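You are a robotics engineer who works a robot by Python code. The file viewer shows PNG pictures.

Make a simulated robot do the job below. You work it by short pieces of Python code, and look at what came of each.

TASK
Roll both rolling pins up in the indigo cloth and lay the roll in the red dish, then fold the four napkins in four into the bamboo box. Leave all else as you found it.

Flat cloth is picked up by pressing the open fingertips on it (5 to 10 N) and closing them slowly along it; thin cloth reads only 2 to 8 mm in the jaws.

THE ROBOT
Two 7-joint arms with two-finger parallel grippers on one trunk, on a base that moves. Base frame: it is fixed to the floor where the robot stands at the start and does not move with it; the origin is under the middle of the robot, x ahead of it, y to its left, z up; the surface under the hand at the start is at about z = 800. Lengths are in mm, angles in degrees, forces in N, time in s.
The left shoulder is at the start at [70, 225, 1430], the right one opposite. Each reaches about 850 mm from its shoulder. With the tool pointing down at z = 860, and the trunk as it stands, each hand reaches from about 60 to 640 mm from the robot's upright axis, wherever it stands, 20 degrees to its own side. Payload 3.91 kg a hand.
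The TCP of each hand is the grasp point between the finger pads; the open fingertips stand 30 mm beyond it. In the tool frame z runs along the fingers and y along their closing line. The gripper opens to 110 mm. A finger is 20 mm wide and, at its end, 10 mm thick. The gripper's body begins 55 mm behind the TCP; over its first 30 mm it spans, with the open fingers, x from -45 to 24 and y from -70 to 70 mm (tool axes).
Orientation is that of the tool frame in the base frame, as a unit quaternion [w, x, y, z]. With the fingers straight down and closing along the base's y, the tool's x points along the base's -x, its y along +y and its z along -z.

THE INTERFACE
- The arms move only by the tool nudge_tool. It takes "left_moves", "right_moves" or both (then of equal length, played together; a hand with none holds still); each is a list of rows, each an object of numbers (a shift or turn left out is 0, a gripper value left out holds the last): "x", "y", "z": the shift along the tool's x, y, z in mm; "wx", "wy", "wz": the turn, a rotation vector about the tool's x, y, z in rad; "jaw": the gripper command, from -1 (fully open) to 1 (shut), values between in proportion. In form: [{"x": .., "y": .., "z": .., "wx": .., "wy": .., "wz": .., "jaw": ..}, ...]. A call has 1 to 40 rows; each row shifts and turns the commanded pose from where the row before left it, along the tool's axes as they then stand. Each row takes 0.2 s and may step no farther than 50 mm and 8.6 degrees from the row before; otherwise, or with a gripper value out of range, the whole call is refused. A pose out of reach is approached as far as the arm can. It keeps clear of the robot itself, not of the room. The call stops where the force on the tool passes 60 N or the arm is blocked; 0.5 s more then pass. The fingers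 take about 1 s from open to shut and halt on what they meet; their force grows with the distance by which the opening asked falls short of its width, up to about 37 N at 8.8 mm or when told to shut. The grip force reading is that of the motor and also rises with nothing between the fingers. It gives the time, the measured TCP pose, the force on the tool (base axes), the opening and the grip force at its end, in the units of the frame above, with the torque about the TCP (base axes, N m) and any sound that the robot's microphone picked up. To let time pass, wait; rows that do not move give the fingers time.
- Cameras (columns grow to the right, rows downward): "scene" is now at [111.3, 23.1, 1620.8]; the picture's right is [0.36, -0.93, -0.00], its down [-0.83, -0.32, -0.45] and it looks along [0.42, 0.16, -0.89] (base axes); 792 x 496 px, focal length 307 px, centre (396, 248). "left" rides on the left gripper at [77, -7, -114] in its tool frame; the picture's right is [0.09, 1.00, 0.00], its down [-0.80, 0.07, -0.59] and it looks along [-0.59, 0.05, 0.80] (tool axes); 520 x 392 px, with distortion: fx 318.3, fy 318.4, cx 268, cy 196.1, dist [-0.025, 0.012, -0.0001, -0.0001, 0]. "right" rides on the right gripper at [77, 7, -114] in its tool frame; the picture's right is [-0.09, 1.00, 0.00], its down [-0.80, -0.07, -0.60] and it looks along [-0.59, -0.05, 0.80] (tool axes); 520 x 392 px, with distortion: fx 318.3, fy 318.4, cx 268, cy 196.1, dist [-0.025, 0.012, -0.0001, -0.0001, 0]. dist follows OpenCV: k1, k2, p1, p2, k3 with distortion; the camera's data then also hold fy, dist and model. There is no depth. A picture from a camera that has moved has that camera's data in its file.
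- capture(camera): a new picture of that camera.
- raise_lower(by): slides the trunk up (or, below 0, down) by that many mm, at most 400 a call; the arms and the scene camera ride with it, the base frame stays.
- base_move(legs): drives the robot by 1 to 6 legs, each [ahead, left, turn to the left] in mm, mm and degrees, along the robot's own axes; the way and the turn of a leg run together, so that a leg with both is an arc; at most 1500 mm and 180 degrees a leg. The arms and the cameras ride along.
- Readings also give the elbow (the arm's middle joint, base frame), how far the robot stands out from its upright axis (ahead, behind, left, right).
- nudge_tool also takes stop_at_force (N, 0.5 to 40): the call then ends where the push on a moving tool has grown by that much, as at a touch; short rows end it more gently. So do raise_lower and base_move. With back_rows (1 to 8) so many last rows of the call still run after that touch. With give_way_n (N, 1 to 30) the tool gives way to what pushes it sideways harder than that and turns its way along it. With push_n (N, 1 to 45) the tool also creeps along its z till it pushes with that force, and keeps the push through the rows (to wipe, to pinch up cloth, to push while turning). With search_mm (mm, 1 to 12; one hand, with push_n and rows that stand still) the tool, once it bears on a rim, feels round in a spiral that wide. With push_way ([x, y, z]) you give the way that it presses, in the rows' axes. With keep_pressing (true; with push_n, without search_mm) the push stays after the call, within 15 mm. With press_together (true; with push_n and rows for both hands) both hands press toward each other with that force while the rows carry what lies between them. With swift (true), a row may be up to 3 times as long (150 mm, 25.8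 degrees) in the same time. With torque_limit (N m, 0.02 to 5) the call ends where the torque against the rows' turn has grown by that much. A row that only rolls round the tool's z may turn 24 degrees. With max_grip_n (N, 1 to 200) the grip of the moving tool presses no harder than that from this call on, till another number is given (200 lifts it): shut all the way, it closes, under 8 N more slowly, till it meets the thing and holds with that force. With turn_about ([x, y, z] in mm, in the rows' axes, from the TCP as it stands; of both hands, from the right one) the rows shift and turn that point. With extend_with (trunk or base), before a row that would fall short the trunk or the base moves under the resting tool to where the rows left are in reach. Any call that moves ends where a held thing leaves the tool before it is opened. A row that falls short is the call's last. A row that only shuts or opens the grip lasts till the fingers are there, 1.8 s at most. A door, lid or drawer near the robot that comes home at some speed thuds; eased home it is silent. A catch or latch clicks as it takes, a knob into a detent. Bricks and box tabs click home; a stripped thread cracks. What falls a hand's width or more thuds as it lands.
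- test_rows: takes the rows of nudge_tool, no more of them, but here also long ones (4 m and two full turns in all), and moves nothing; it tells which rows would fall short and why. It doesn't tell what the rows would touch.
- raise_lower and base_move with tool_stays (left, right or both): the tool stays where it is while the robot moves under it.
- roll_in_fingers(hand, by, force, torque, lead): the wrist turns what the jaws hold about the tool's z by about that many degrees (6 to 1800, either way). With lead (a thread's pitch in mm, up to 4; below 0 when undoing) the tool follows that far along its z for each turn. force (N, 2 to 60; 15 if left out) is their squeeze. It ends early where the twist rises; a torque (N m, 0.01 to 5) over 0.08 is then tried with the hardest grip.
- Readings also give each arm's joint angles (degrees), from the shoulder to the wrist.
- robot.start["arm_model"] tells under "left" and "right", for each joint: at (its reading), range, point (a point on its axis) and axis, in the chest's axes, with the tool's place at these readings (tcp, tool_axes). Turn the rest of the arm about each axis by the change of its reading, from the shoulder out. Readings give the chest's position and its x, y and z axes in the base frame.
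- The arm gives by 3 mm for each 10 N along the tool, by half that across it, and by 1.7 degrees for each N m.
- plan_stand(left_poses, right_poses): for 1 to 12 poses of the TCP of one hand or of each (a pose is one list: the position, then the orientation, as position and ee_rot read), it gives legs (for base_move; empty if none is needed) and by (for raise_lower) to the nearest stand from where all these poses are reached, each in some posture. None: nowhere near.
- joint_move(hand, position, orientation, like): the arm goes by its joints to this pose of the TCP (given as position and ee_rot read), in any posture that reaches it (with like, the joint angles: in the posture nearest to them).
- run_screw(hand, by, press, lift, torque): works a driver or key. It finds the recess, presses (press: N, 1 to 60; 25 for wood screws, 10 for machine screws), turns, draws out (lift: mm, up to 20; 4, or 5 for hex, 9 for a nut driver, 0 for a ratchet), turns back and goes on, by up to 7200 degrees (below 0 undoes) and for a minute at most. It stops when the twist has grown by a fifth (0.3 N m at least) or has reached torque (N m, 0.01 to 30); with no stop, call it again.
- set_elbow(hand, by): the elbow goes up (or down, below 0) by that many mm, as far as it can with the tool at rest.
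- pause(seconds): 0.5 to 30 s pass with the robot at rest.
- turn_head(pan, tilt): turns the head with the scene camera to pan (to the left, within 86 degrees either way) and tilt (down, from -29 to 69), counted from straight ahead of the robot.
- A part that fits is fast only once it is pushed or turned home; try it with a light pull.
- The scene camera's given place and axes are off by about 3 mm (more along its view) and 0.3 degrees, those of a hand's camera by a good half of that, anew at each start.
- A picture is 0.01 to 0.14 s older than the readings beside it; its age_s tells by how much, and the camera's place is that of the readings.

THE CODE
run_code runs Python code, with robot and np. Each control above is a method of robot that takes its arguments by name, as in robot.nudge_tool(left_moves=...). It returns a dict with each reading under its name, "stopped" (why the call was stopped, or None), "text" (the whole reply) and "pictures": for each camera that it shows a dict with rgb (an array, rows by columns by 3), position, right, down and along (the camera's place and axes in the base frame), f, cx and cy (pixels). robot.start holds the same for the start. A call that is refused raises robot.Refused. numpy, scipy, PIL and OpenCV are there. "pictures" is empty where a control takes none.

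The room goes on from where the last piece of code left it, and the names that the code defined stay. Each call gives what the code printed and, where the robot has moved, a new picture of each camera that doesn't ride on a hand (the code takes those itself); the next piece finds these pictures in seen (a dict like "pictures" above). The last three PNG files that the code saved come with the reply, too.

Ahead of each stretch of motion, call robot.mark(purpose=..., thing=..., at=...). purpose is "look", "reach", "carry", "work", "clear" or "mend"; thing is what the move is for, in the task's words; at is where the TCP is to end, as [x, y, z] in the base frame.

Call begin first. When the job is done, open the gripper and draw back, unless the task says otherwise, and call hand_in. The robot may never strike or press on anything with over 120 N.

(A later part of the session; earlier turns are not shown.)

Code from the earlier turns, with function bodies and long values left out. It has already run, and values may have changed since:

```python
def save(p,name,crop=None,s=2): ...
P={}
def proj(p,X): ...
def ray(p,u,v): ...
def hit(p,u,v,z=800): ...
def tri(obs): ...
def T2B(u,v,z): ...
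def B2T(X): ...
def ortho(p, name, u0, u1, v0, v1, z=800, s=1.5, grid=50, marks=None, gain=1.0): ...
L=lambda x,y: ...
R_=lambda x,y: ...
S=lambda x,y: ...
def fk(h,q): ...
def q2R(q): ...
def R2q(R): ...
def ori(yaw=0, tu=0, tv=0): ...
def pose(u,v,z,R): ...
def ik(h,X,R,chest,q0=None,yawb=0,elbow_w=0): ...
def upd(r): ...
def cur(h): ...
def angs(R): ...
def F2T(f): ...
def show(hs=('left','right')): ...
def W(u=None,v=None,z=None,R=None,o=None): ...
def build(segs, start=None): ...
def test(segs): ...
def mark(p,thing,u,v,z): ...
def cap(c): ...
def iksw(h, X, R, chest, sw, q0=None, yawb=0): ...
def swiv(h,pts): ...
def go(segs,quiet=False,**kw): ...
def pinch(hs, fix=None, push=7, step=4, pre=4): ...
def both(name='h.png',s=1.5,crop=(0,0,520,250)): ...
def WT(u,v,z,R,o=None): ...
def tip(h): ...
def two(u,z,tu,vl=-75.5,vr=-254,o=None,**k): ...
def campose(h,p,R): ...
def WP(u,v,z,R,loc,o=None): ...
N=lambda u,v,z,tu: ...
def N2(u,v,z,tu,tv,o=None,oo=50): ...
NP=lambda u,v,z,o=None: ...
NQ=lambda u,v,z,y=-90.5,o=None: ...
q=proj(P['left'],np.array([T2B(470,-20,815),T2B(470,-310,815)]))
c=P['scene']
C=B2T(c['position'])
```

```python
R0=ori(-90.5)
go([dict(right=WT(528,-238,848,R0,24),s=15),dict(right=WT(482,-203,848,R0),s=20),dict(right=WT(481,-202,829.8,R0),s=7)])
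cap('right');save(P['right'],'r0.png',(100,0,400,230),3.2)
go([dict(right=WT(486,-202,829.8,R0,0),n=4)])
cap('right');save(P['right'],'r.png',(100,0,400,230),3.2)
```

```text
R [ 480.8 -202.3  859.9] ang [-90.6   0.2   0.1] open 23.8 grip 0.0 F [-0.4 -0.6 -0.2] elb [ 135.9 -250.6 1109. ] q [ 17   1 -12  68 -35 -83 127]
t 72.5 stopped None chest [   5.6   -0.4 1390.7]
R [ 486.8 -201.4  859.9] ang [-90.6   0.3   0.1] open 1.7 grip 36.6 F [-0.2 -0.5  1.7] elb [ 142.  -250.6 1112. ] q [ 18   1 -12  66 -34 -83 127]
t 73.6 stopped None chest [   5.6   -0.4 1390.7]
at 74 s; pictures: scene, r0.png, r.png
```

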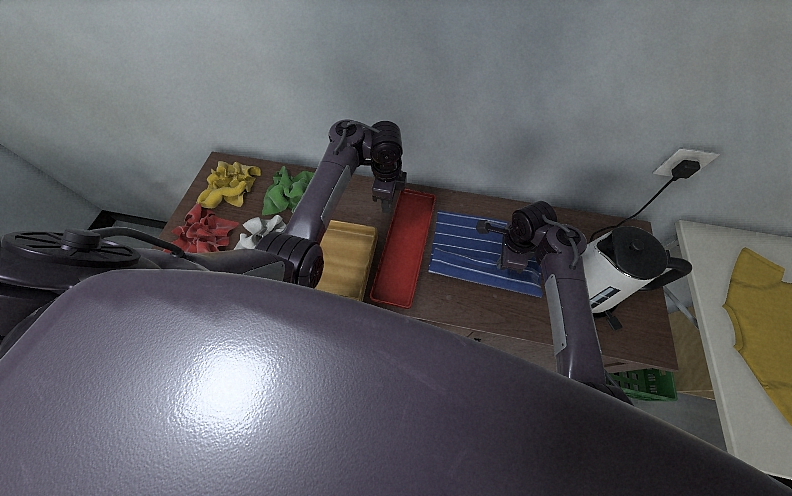

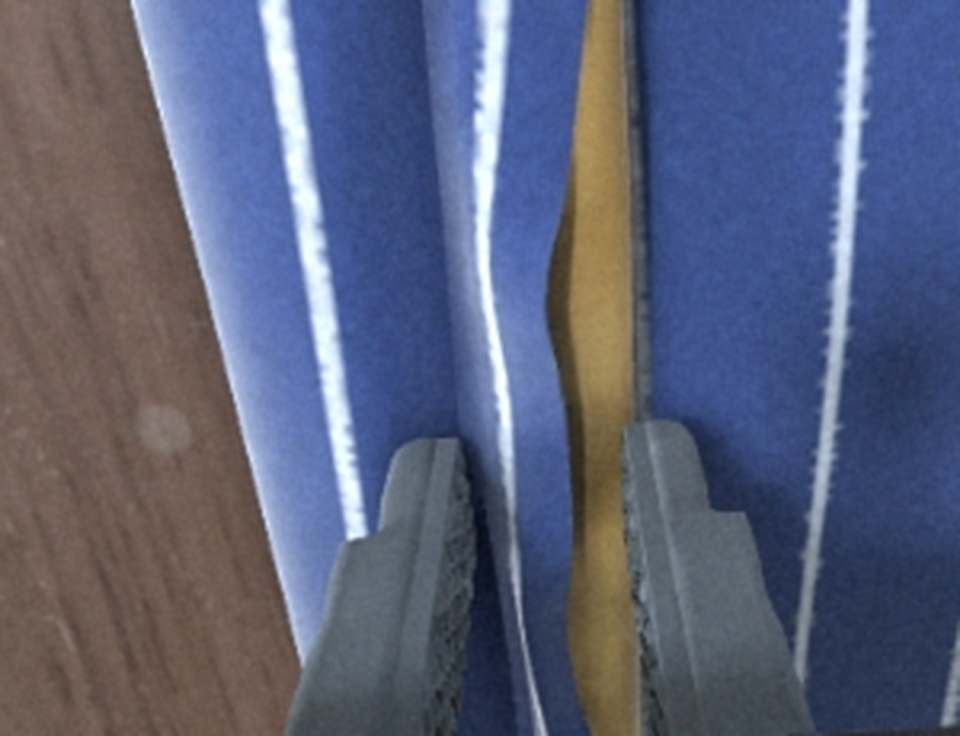

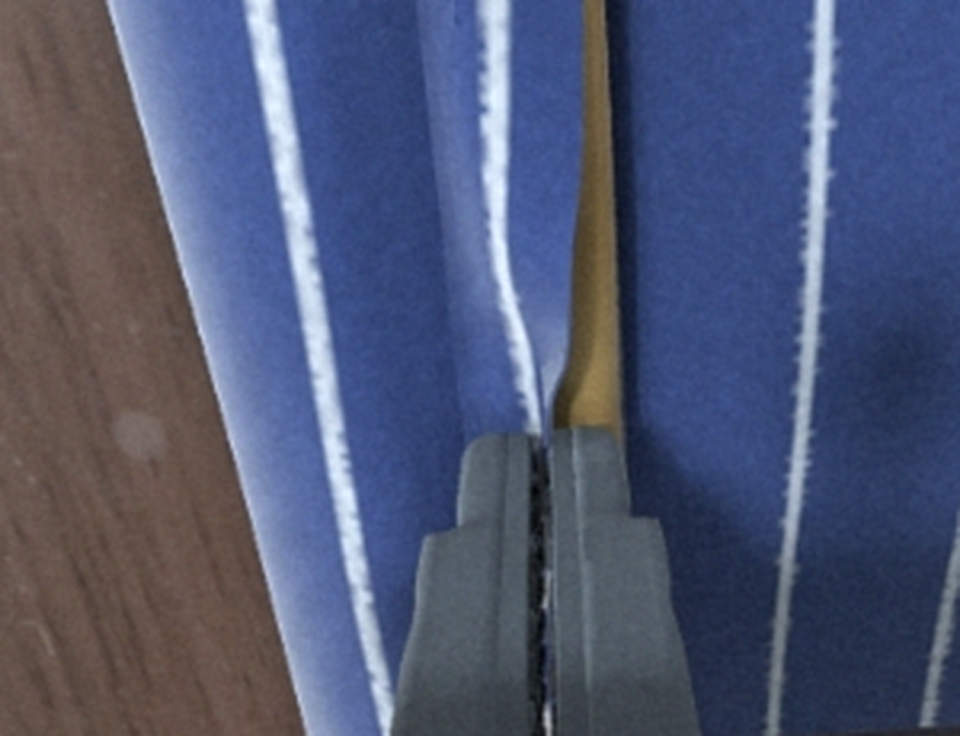

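```python
go([dict(right=WT(497,-203,831.5,R0),s=5),dict(right=WT(507,-204,830,R0),s=4),dict(right=WT(511,-204,826,R0),s=4)])
cap('right');save(P['right'],'r0.png',(60,0,400,230),3)
ortho(cap('scene'),'s0.png',400,600,-350,50,z=825,s=3,gain=1.4)
```

```text
R [ 511.1 -204.8  855.3] ang [-90.6  -0.2   0. ] open 1.7 grip 36.9 F [ 0.4 -0.5  0.7] elb [ 168.5 -256.  1123. ] q [ 24   1 -14  59 -35 -79 128]
t 75.7 stopped None chest [   6.5   -0.8 1389.8]
at 76 s; pictures: scene, r0.png, s0.png
```

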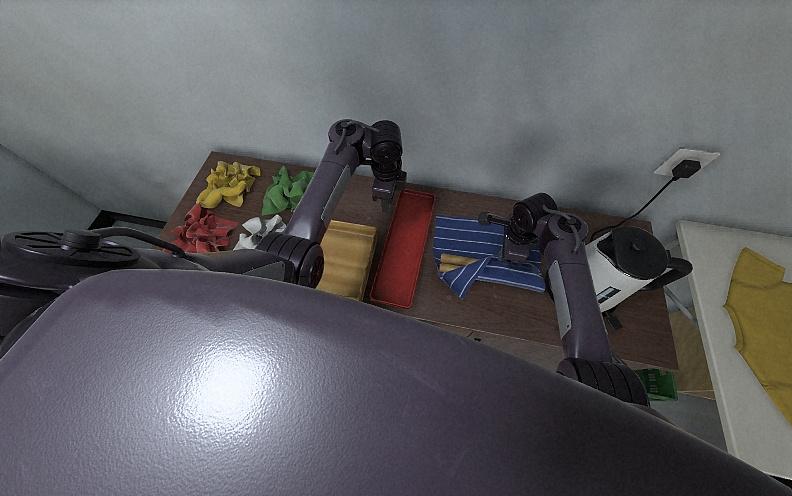

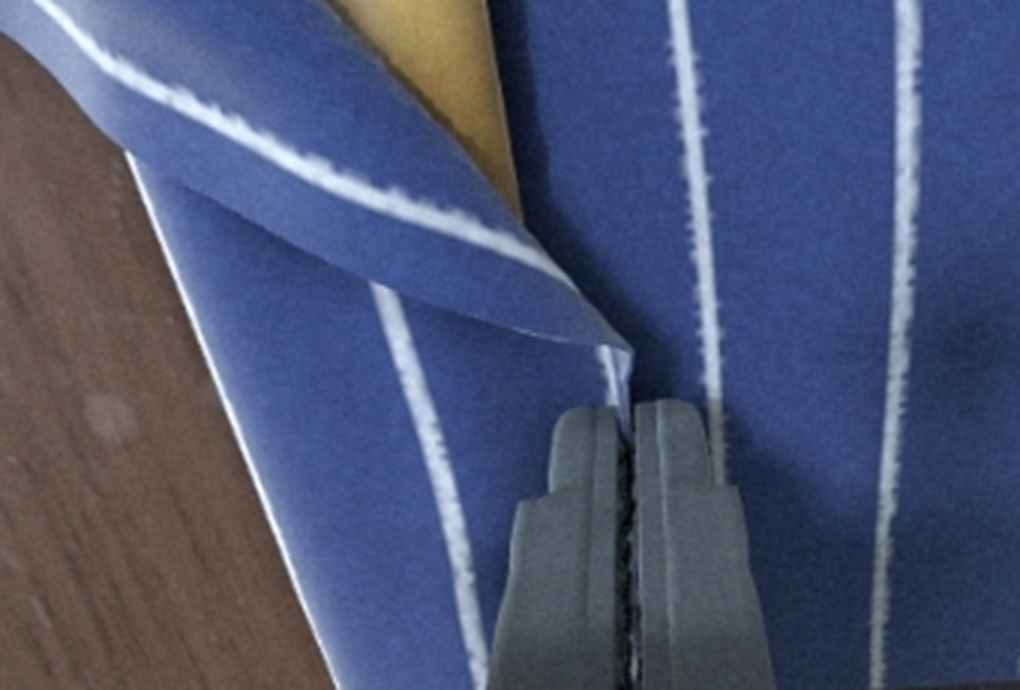

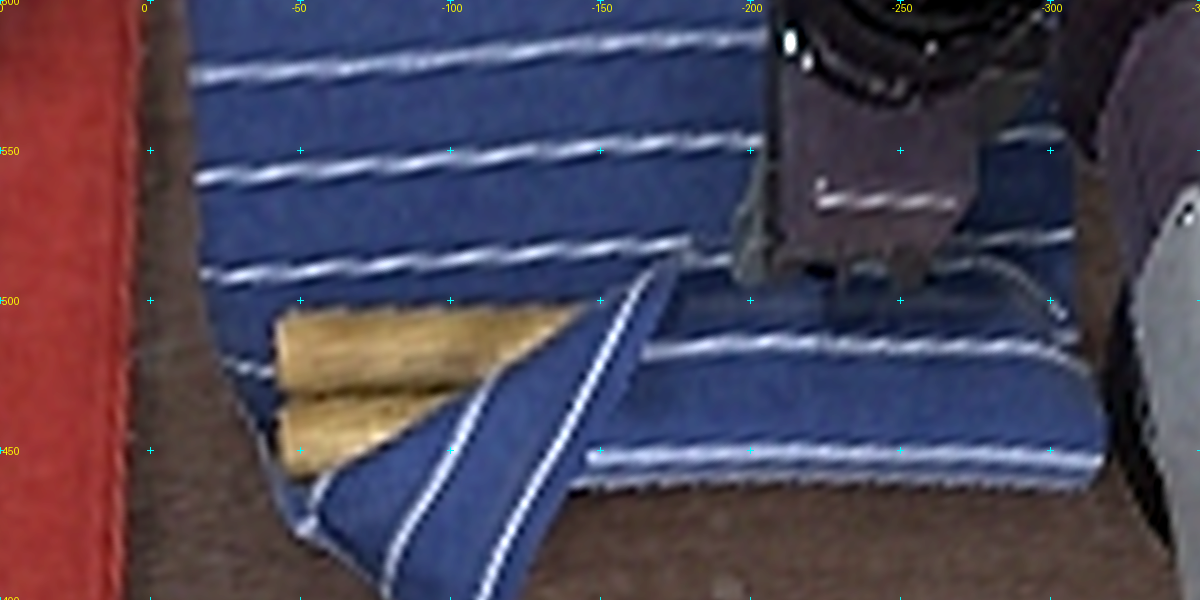

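```python
ortho(cap('scene'),'s0.png',330,700,-380,50,z=802,s=3,gain=1.4,grid=25)
save(P['right'],'r0.png',(0,0,520,250),2.5)
```

```text
at 76 s; pictures: s0.png, r0.png
```

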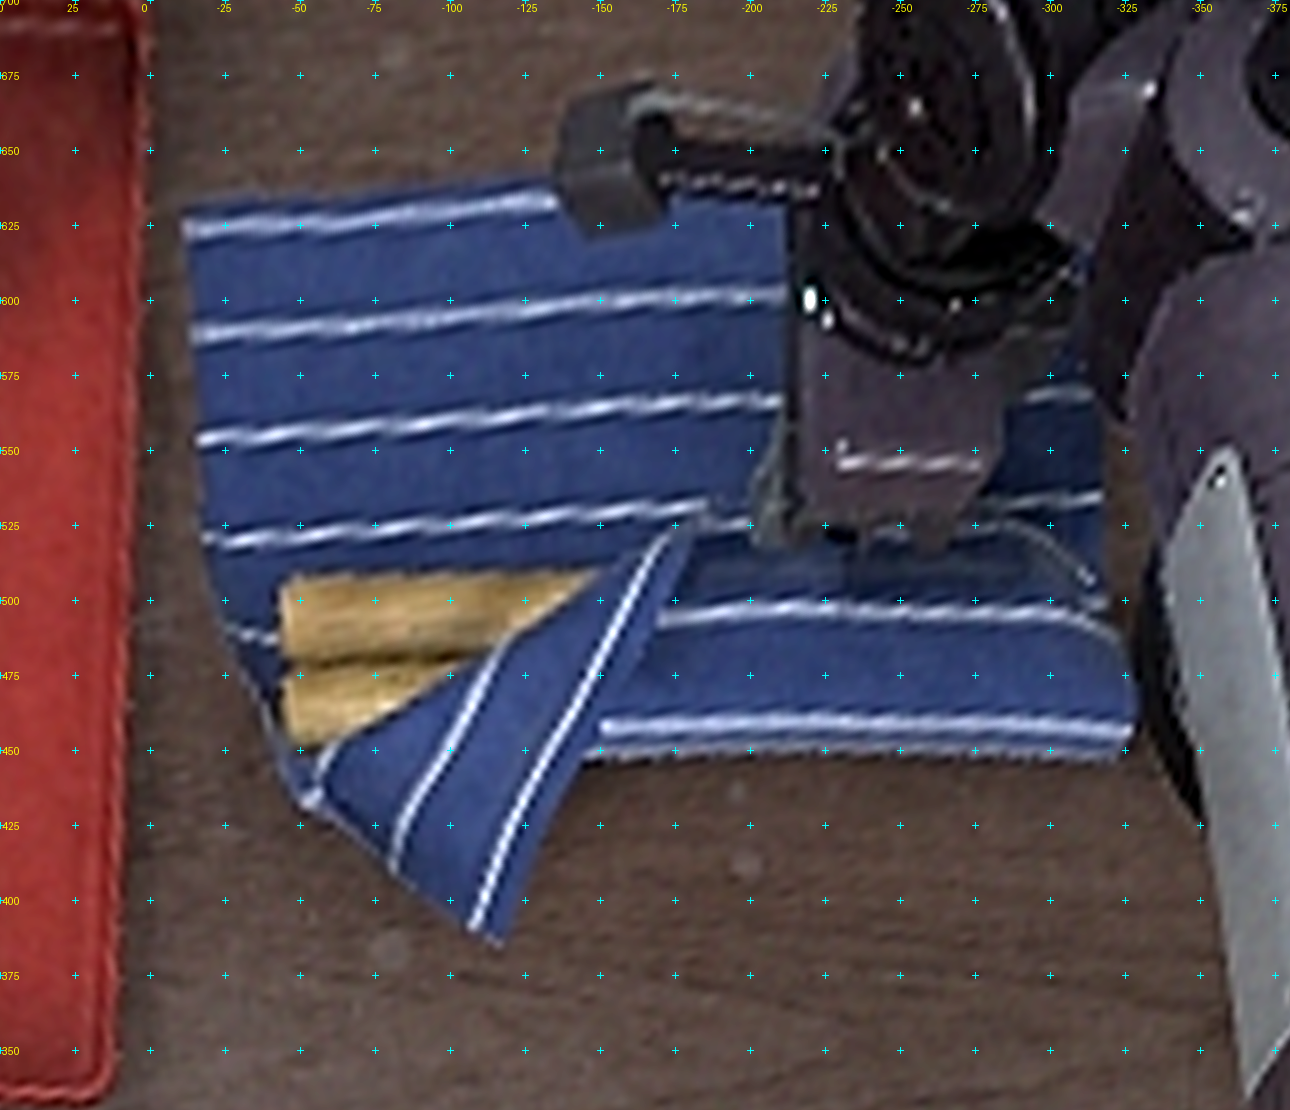

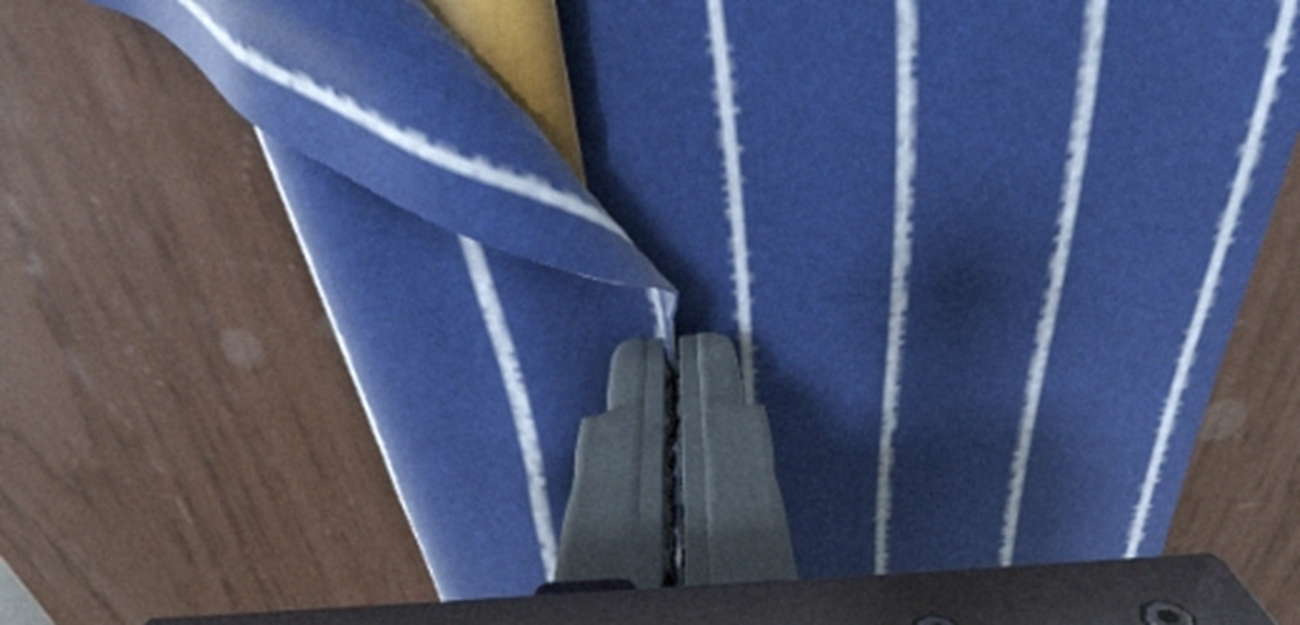

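```python
go([dict(right=WT(516,-204,825,R0,12),n=3)],quiet=True)
mark('mend','indigo cloth, flipped-back corner',405,-111,831)
RL=ori(-68)
segs=[dict(right=WT(530,-210,850,R0,36),left=W(520,70,915,ori(-85),28),s=35),dict(right=W(590,-250,900),left=W(420,-70,895,ori(-72)),s=35),dict(left=W(404,-110,850,RL),s=25)]
r=test(segs)
if 'short' not in r['text']:
    go(segs)
    ortho(cap('left'),'l.png',350,520,-200,0,z=802,s=4,grid=20)
    cap('right');save(P['right'],'r0.png',(0,0,400,230),2.5)
```

```text
11 rows: every row is in reach
L [ 405.1 -108.9  849. ] ang [-68.   -0.1  -0.3] open 28.1 grip 0.1 F [ 2.  -0.5 -1.8] elb [ 194.1  162.5 1108. ] q [ 16  -4 -37  68 -39 -81  16]
R [ 590.5 -250.5  899.8] ang [-90.6  -0.   -0. ] open 35.6 grip 0.0 F [-0.1 -1.1 -1. ] elb [ 245.9 -265.7 1181. ] q [ 42   0 -10  38 -31 -77 119]
t 80.0 stopped None chest [   5.7   -1.8 1390.7]
at 80 s; pictures: scene, l.png, r0.png
```

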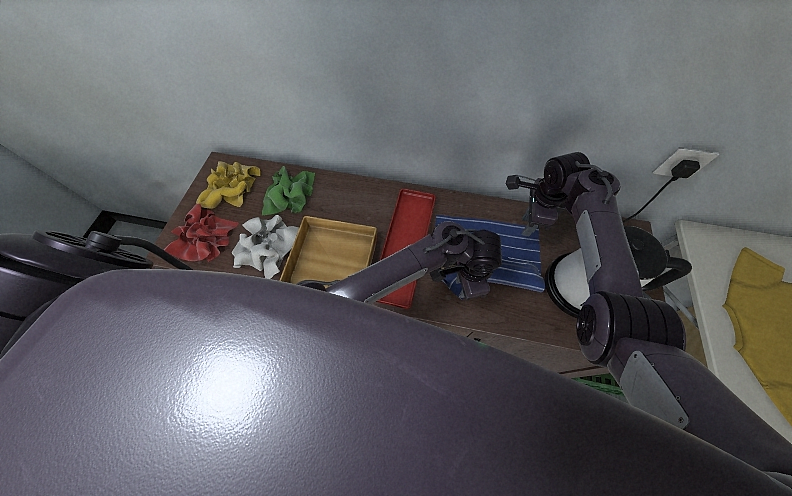

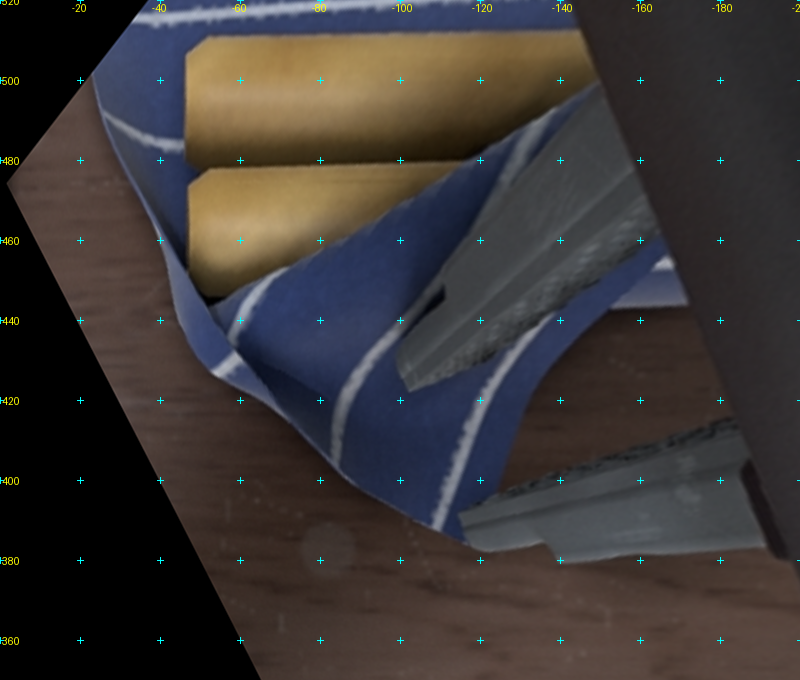

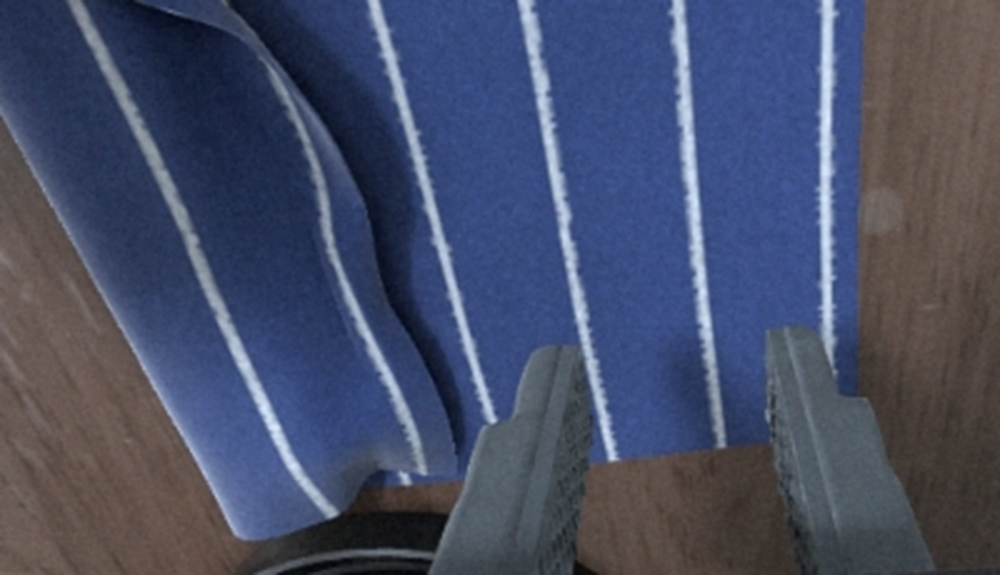

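```python
go([dict(left=W(401,-110,833,RL),s=8)],quiet=True)
pinch(['left'],fix={'left':(np.cos(np.radians(22)),np.sin(np.radians(22)),0)},pre=3)
cap('left');save(P['left'],'l0.png',(60,0,460,230),2.5)
```

```text
[]
L [ 412.8 -107.1  831.1] ang [-68.2   0.1   0.3] open 2.0 grip 4.5 F [-0.7  0.   6.1] elb [ 204.3  162.8 1111. ] q [ 18  -4 -38  63 -37 -76  15]
t 83.9 stopped None chest [   4.8   -1.8 1390.7]
at 84 s; pictures: scene, l0.png
```

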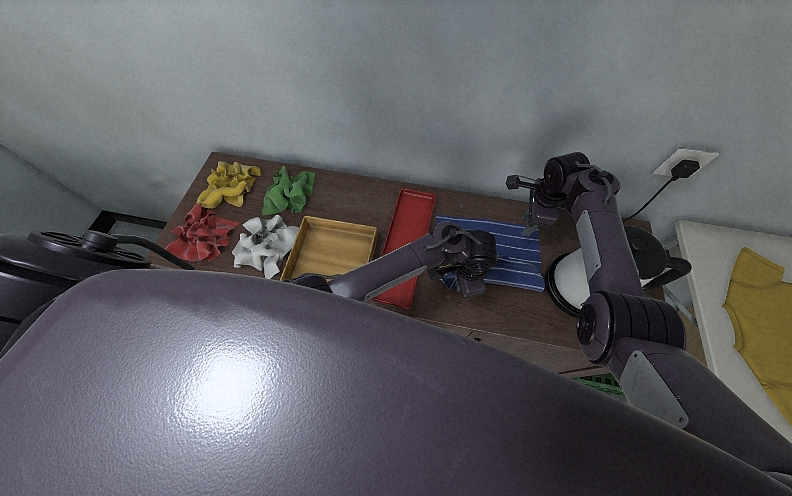

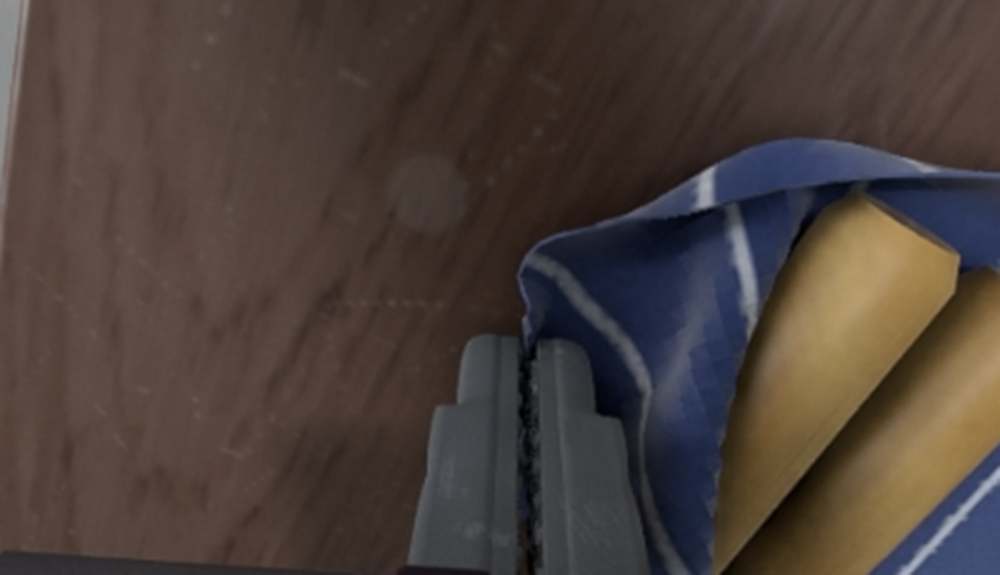

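```python
go([dict(left=W(o=0),n=2),dict(left=WT(414,-103,830,RL),s=10),dict(left=WT(432,-88,856,ori(-72)),s=10),dict(left=WT(470,-60,856,ori(-78)),s=10),dict(left=WT(495,-43,838,ori(-82,5)),s=8),dict(left=WT(504,-38,830,ori(-84,8)),s=5)])
cap('left');save(P['left'],'l0.png',(60,0,460,230),2.5)
ortho(cap('scene'),'s0.png',400,680,-350,50,z=825,s=3,gain=1.4)
```

```text
L [508.1 -36.3 857.4] ang [-83.9   7.9  -0.1] open 2.0 grip 4.3 F [-0.2  0.3  0.7] elb [ 265.3  151.7 1143. ] q [ 30  -5 -16  47 -52 -81  -7]
t 88.8 stopped None chest [   6.6   -1.6 1390.7]
at 89 s; pictures: scene, l0.png, s0.png
```

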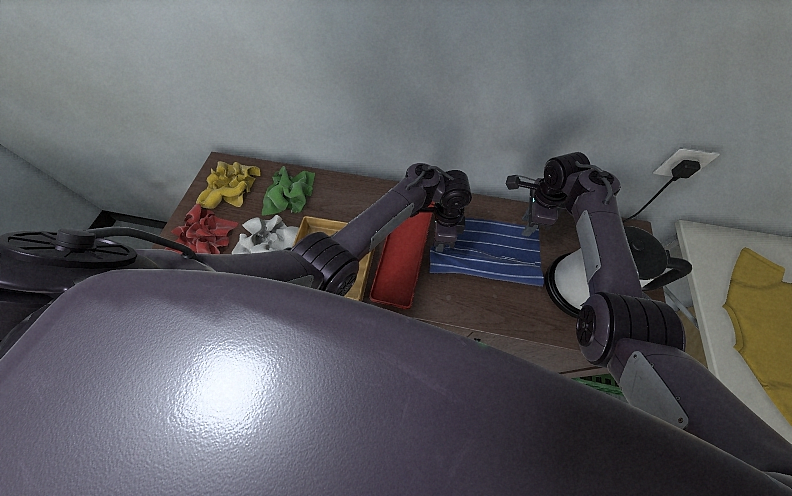

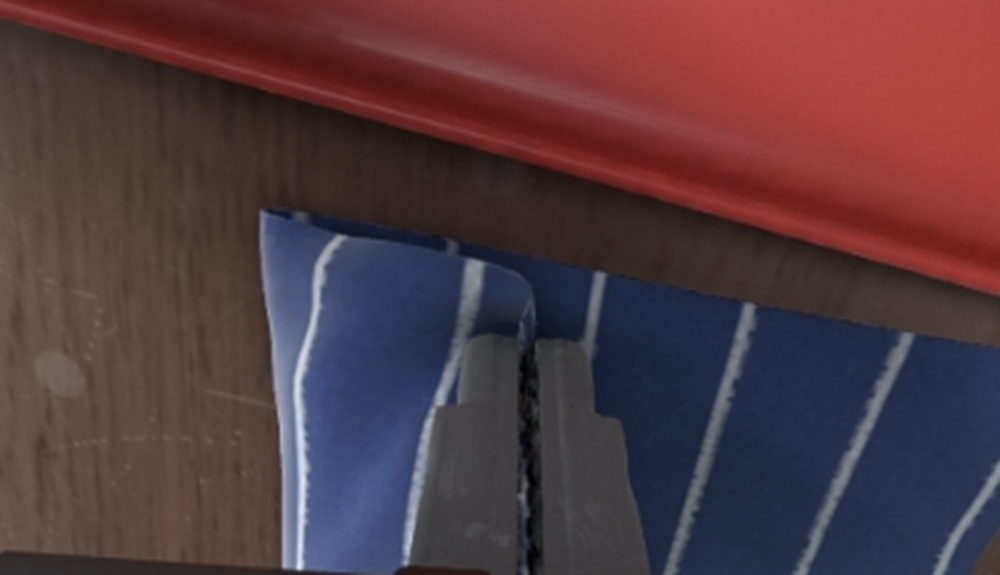

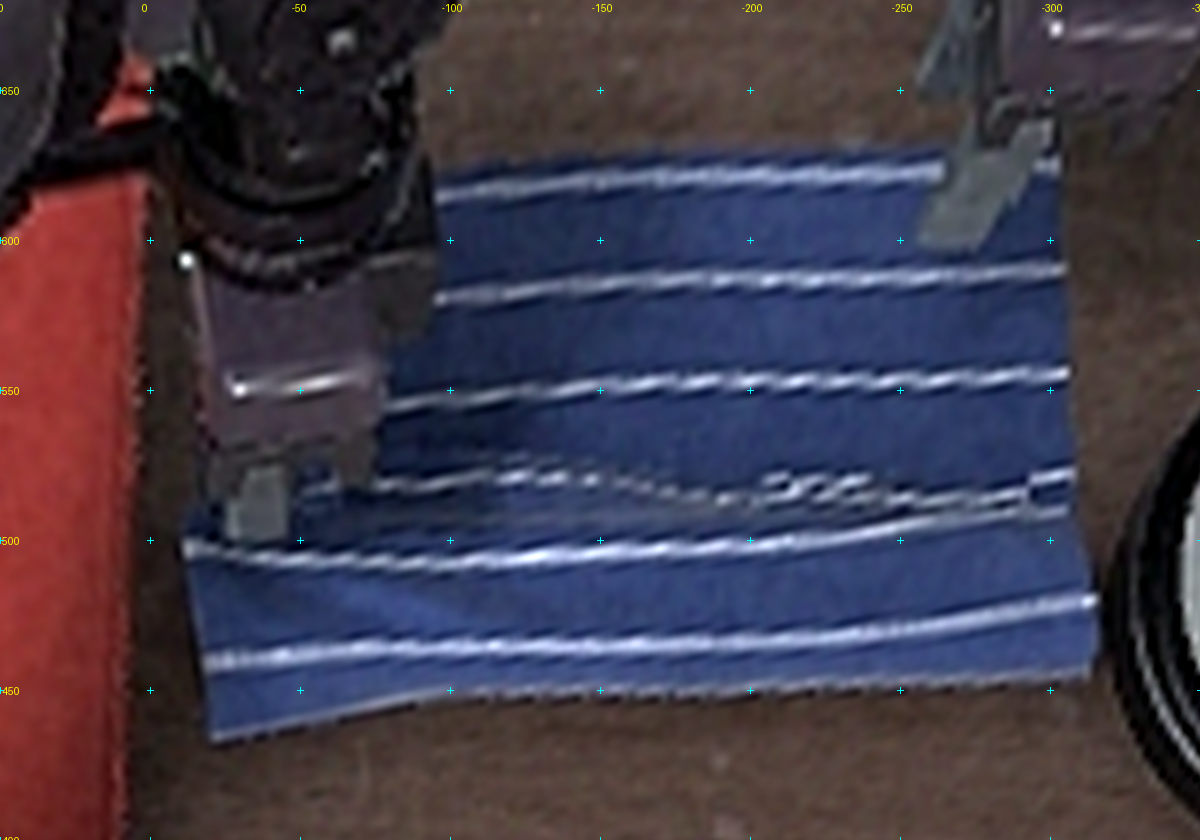

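```python
mark('clear','indigo cloth, first flap',530,-45,900)
go([dict(left=WT(511,-37,827,ori(-84,8),14),n=3)],quiet=True)
mark('reach','indigo cloth, far edge',612,-75,831)
segs=[dict(left=WT(525,-40,858,ori(-85,4),28),right=W(595,-250,915,o=28),s=20),dict(left=W(606,-75,965,ori(-86)),right=W(618,-250,965,ori(-89.5)),s=35)]
r=test(segs)
if 'short' not in r['text']:
    go(segs,quiet=True)
    upd(robot.raise_lower(by=-100));show()
    ortho(cap('left'),'l.png',430,680,-200,20,z=801,s=3,grid=20)
    ortho(cap('right'),'r.png',430,680,-350,-130,z=801,s=3,grid=20)
```

```text
6 rows: every row is in reach
L [605.2 -75.1 865.8] ang [-86.1   0.    0.3] open 28.1 grip 0.0 F [ 0.8 -0.2 -0.5] elb [ 324.1  120.7 1106. ] q [ 47  -9 -15  38 -49 -84 -12]
R [ 616.6 -250.1  865.3] ang [-89.7   0.2  -0. ] open 28.4 grip 0.1 F [ 0.4 -0.9  0.3] elb [ 265.8 -261.9 1103. ] q [ 48  -2  -5  39 -35 -85 120]
t 94.0 stopped None chest [   6.2   -1.5 1291.1]
at 94 s; pictures: scene, l.png, r.png
```

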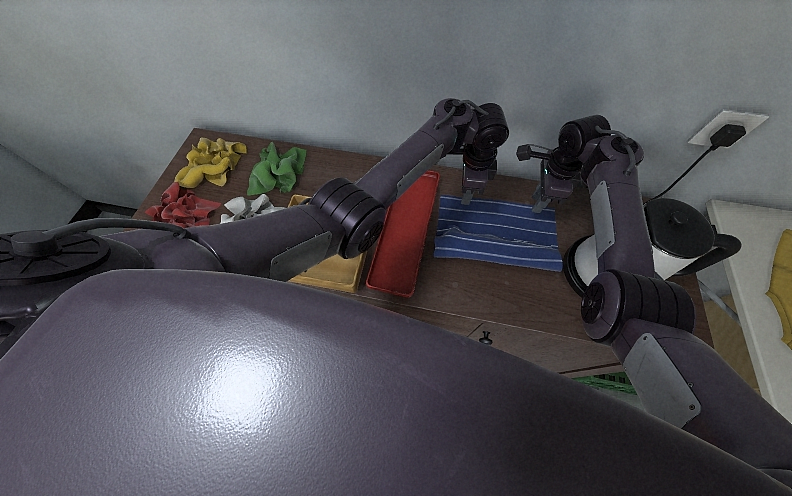

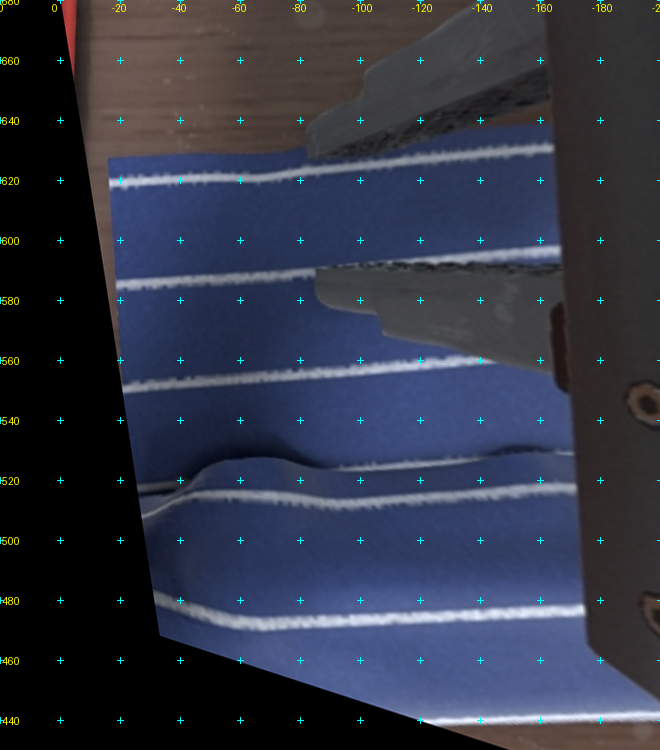

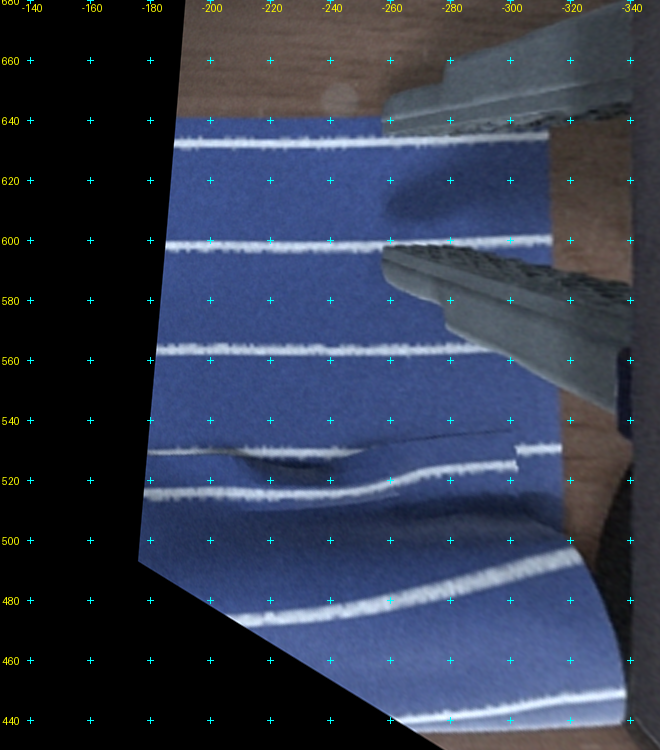

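```python
mark('work','rolling pins in the indigo cloth',465,-185,860)
segs=[dict(left=W(610,-60,850,ori(-87)),right=W(540,-235,878,ori(-90),0),s=30),dict(right=W(501,-185,874),s=25),dict(right=W(500,-185,863),s=6)]
r=test(segs+[dict(right=W(462,-185,860))])
if 'short' not in r['text']:
    go(segs)
    cap('right');save(P['right'],'r0.png',(60,0,460,230),2.5)
```

```text
9 rows: every row is in reach
L [610.2 -59.1 849.1] ang [-86.6   0.1   0.1] open 28.1 grip 0.0 F [ 0.3 -0.   1.8] elb [ 327.5  129.2 1105. ] q [ 48  -7 -16  36 -48 -80 -14]
R [ 500.3 -185.6  862.9] ang [-89.6  -0.2  -0.3] open 0.0 grip 24.9 F [ 0.3  0.1 -0.6] elb [ 139.2 -218.7 1010. ] q [  16   -5  -13   83   -6 -100  100]
t 97.4 stopped None chest [   5.7   -1.1 1290.1]
at 97 s; pictures: scene, r0.png
```

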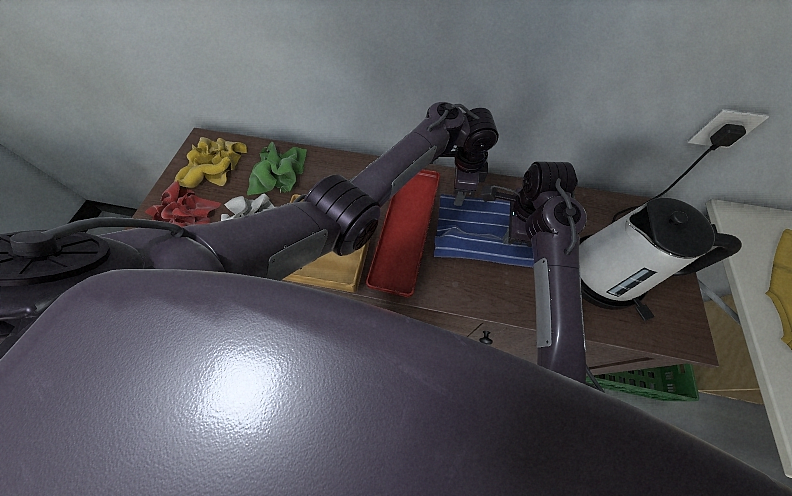

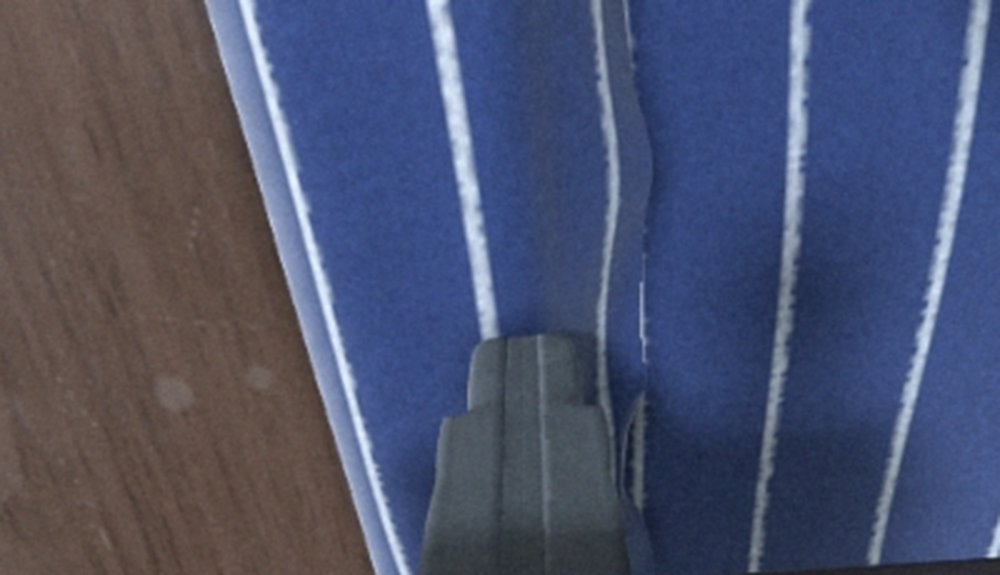

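```python
rear=B2T(hit(P['right'],60+322/2.5,335/2.5,821));print(rear,B2T(hit(P['right'],60+487/2.5,325/2.5,829)))
u1=rear[0]+16+27.5;print(u1)
us=float(np.clip(u1+4,490,500))
go([dict(right=W(us,-185,860.8),s=4)],quiet=True)
go([dict(right=W(),n=3),dict(right=W(us-36,-185),s=4)],push_n=4)
cap('right');save(P['right'],'r0.png',(60,0,460,230),2.5)
ortho(cap('left'),'l.png',430,680,-200,20,z=801,s=3,grid=20)
ortho(cap('scene'),'s0.png',400,680,-350,50,z=825,s=3,gain=1.4)
```

```text
[ 459.  -178.4  821. ] [ 494.9 -175.6  829. ]
502.46815437229435
R [ 464.9 -185.4  855.8] ang [-89.6  -0.2  -0.3] open 0.0 grip 25.7 F [ 0.8 -0.8 -0.8] elb [ 104.3 -221.   998. ] q [  10   -4  -14   91   -6 -101  100]
t 101.1 stopped None chest [   6.1   -1.3 1289.9]
at 101 s; pictures: scene, r0.png, l.png, s0.png
```

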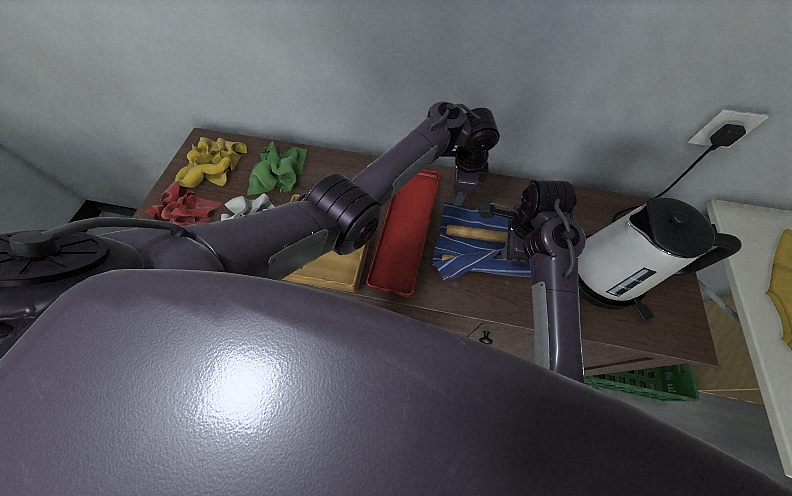

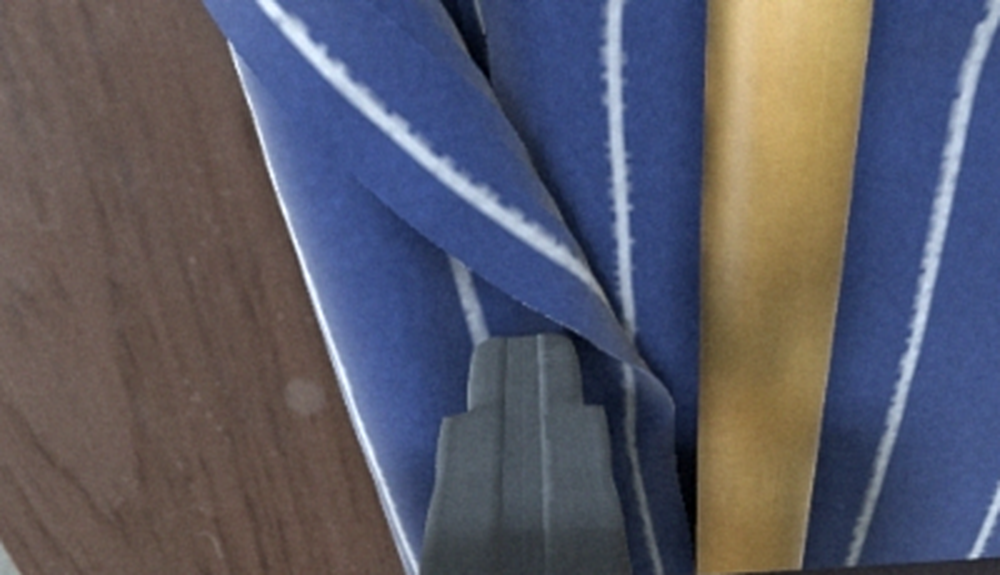

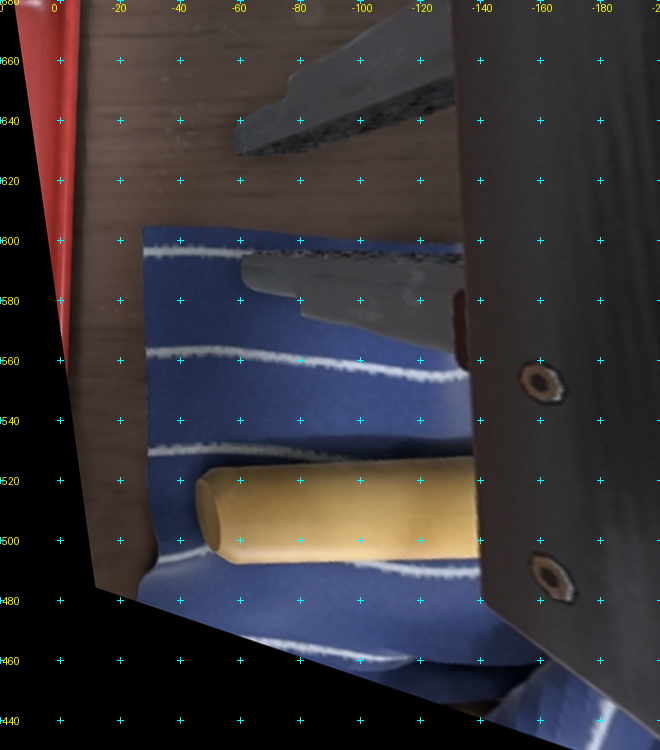

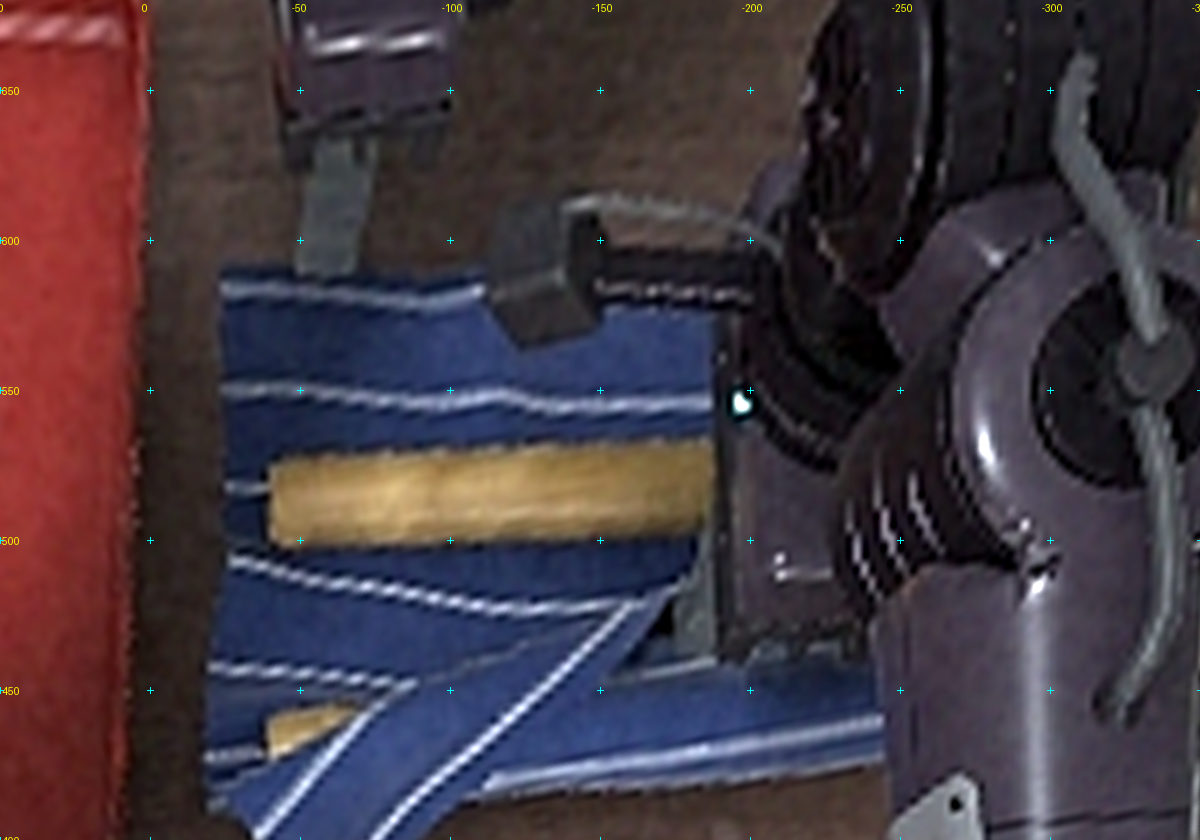

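```python
mark('mend','rolling pins in the indigo cloth',560,-255,920)
segs=[dict(right=W(z=885),s=12),dict(right=W(570,-255,915,o=28),s=35)]
r=test(segs)
if 'short' not in r['text']:
    go(segs)
    ortho(cap('scene'),'s0.png',340,680,-350,50,z=810,s=3,gain=1.4,grid=25)
    cap('right');save(P['right'],'r0.png',(0,0,460,240),2.5)
    cap('left');save(P['left'],'l0.png',(0,0,460,240),2.5)
```

```text
7 rows: every row is in reach
R [ 568.9 -254.1  916.5] ang [-89.6  -0.2  -0.5] open 28.1 grip 0.1 F [ 0.4 -0.2 -0.9] elb [ 209.  -237.3 1047. ] q [  32   -4   -4   71   -5 -103   91]
t 103.4 stopped None chest [   5.8   -1.3 1290.1]
at 103 s; pictures: scene, s0.png, r0.png, l0.png
```

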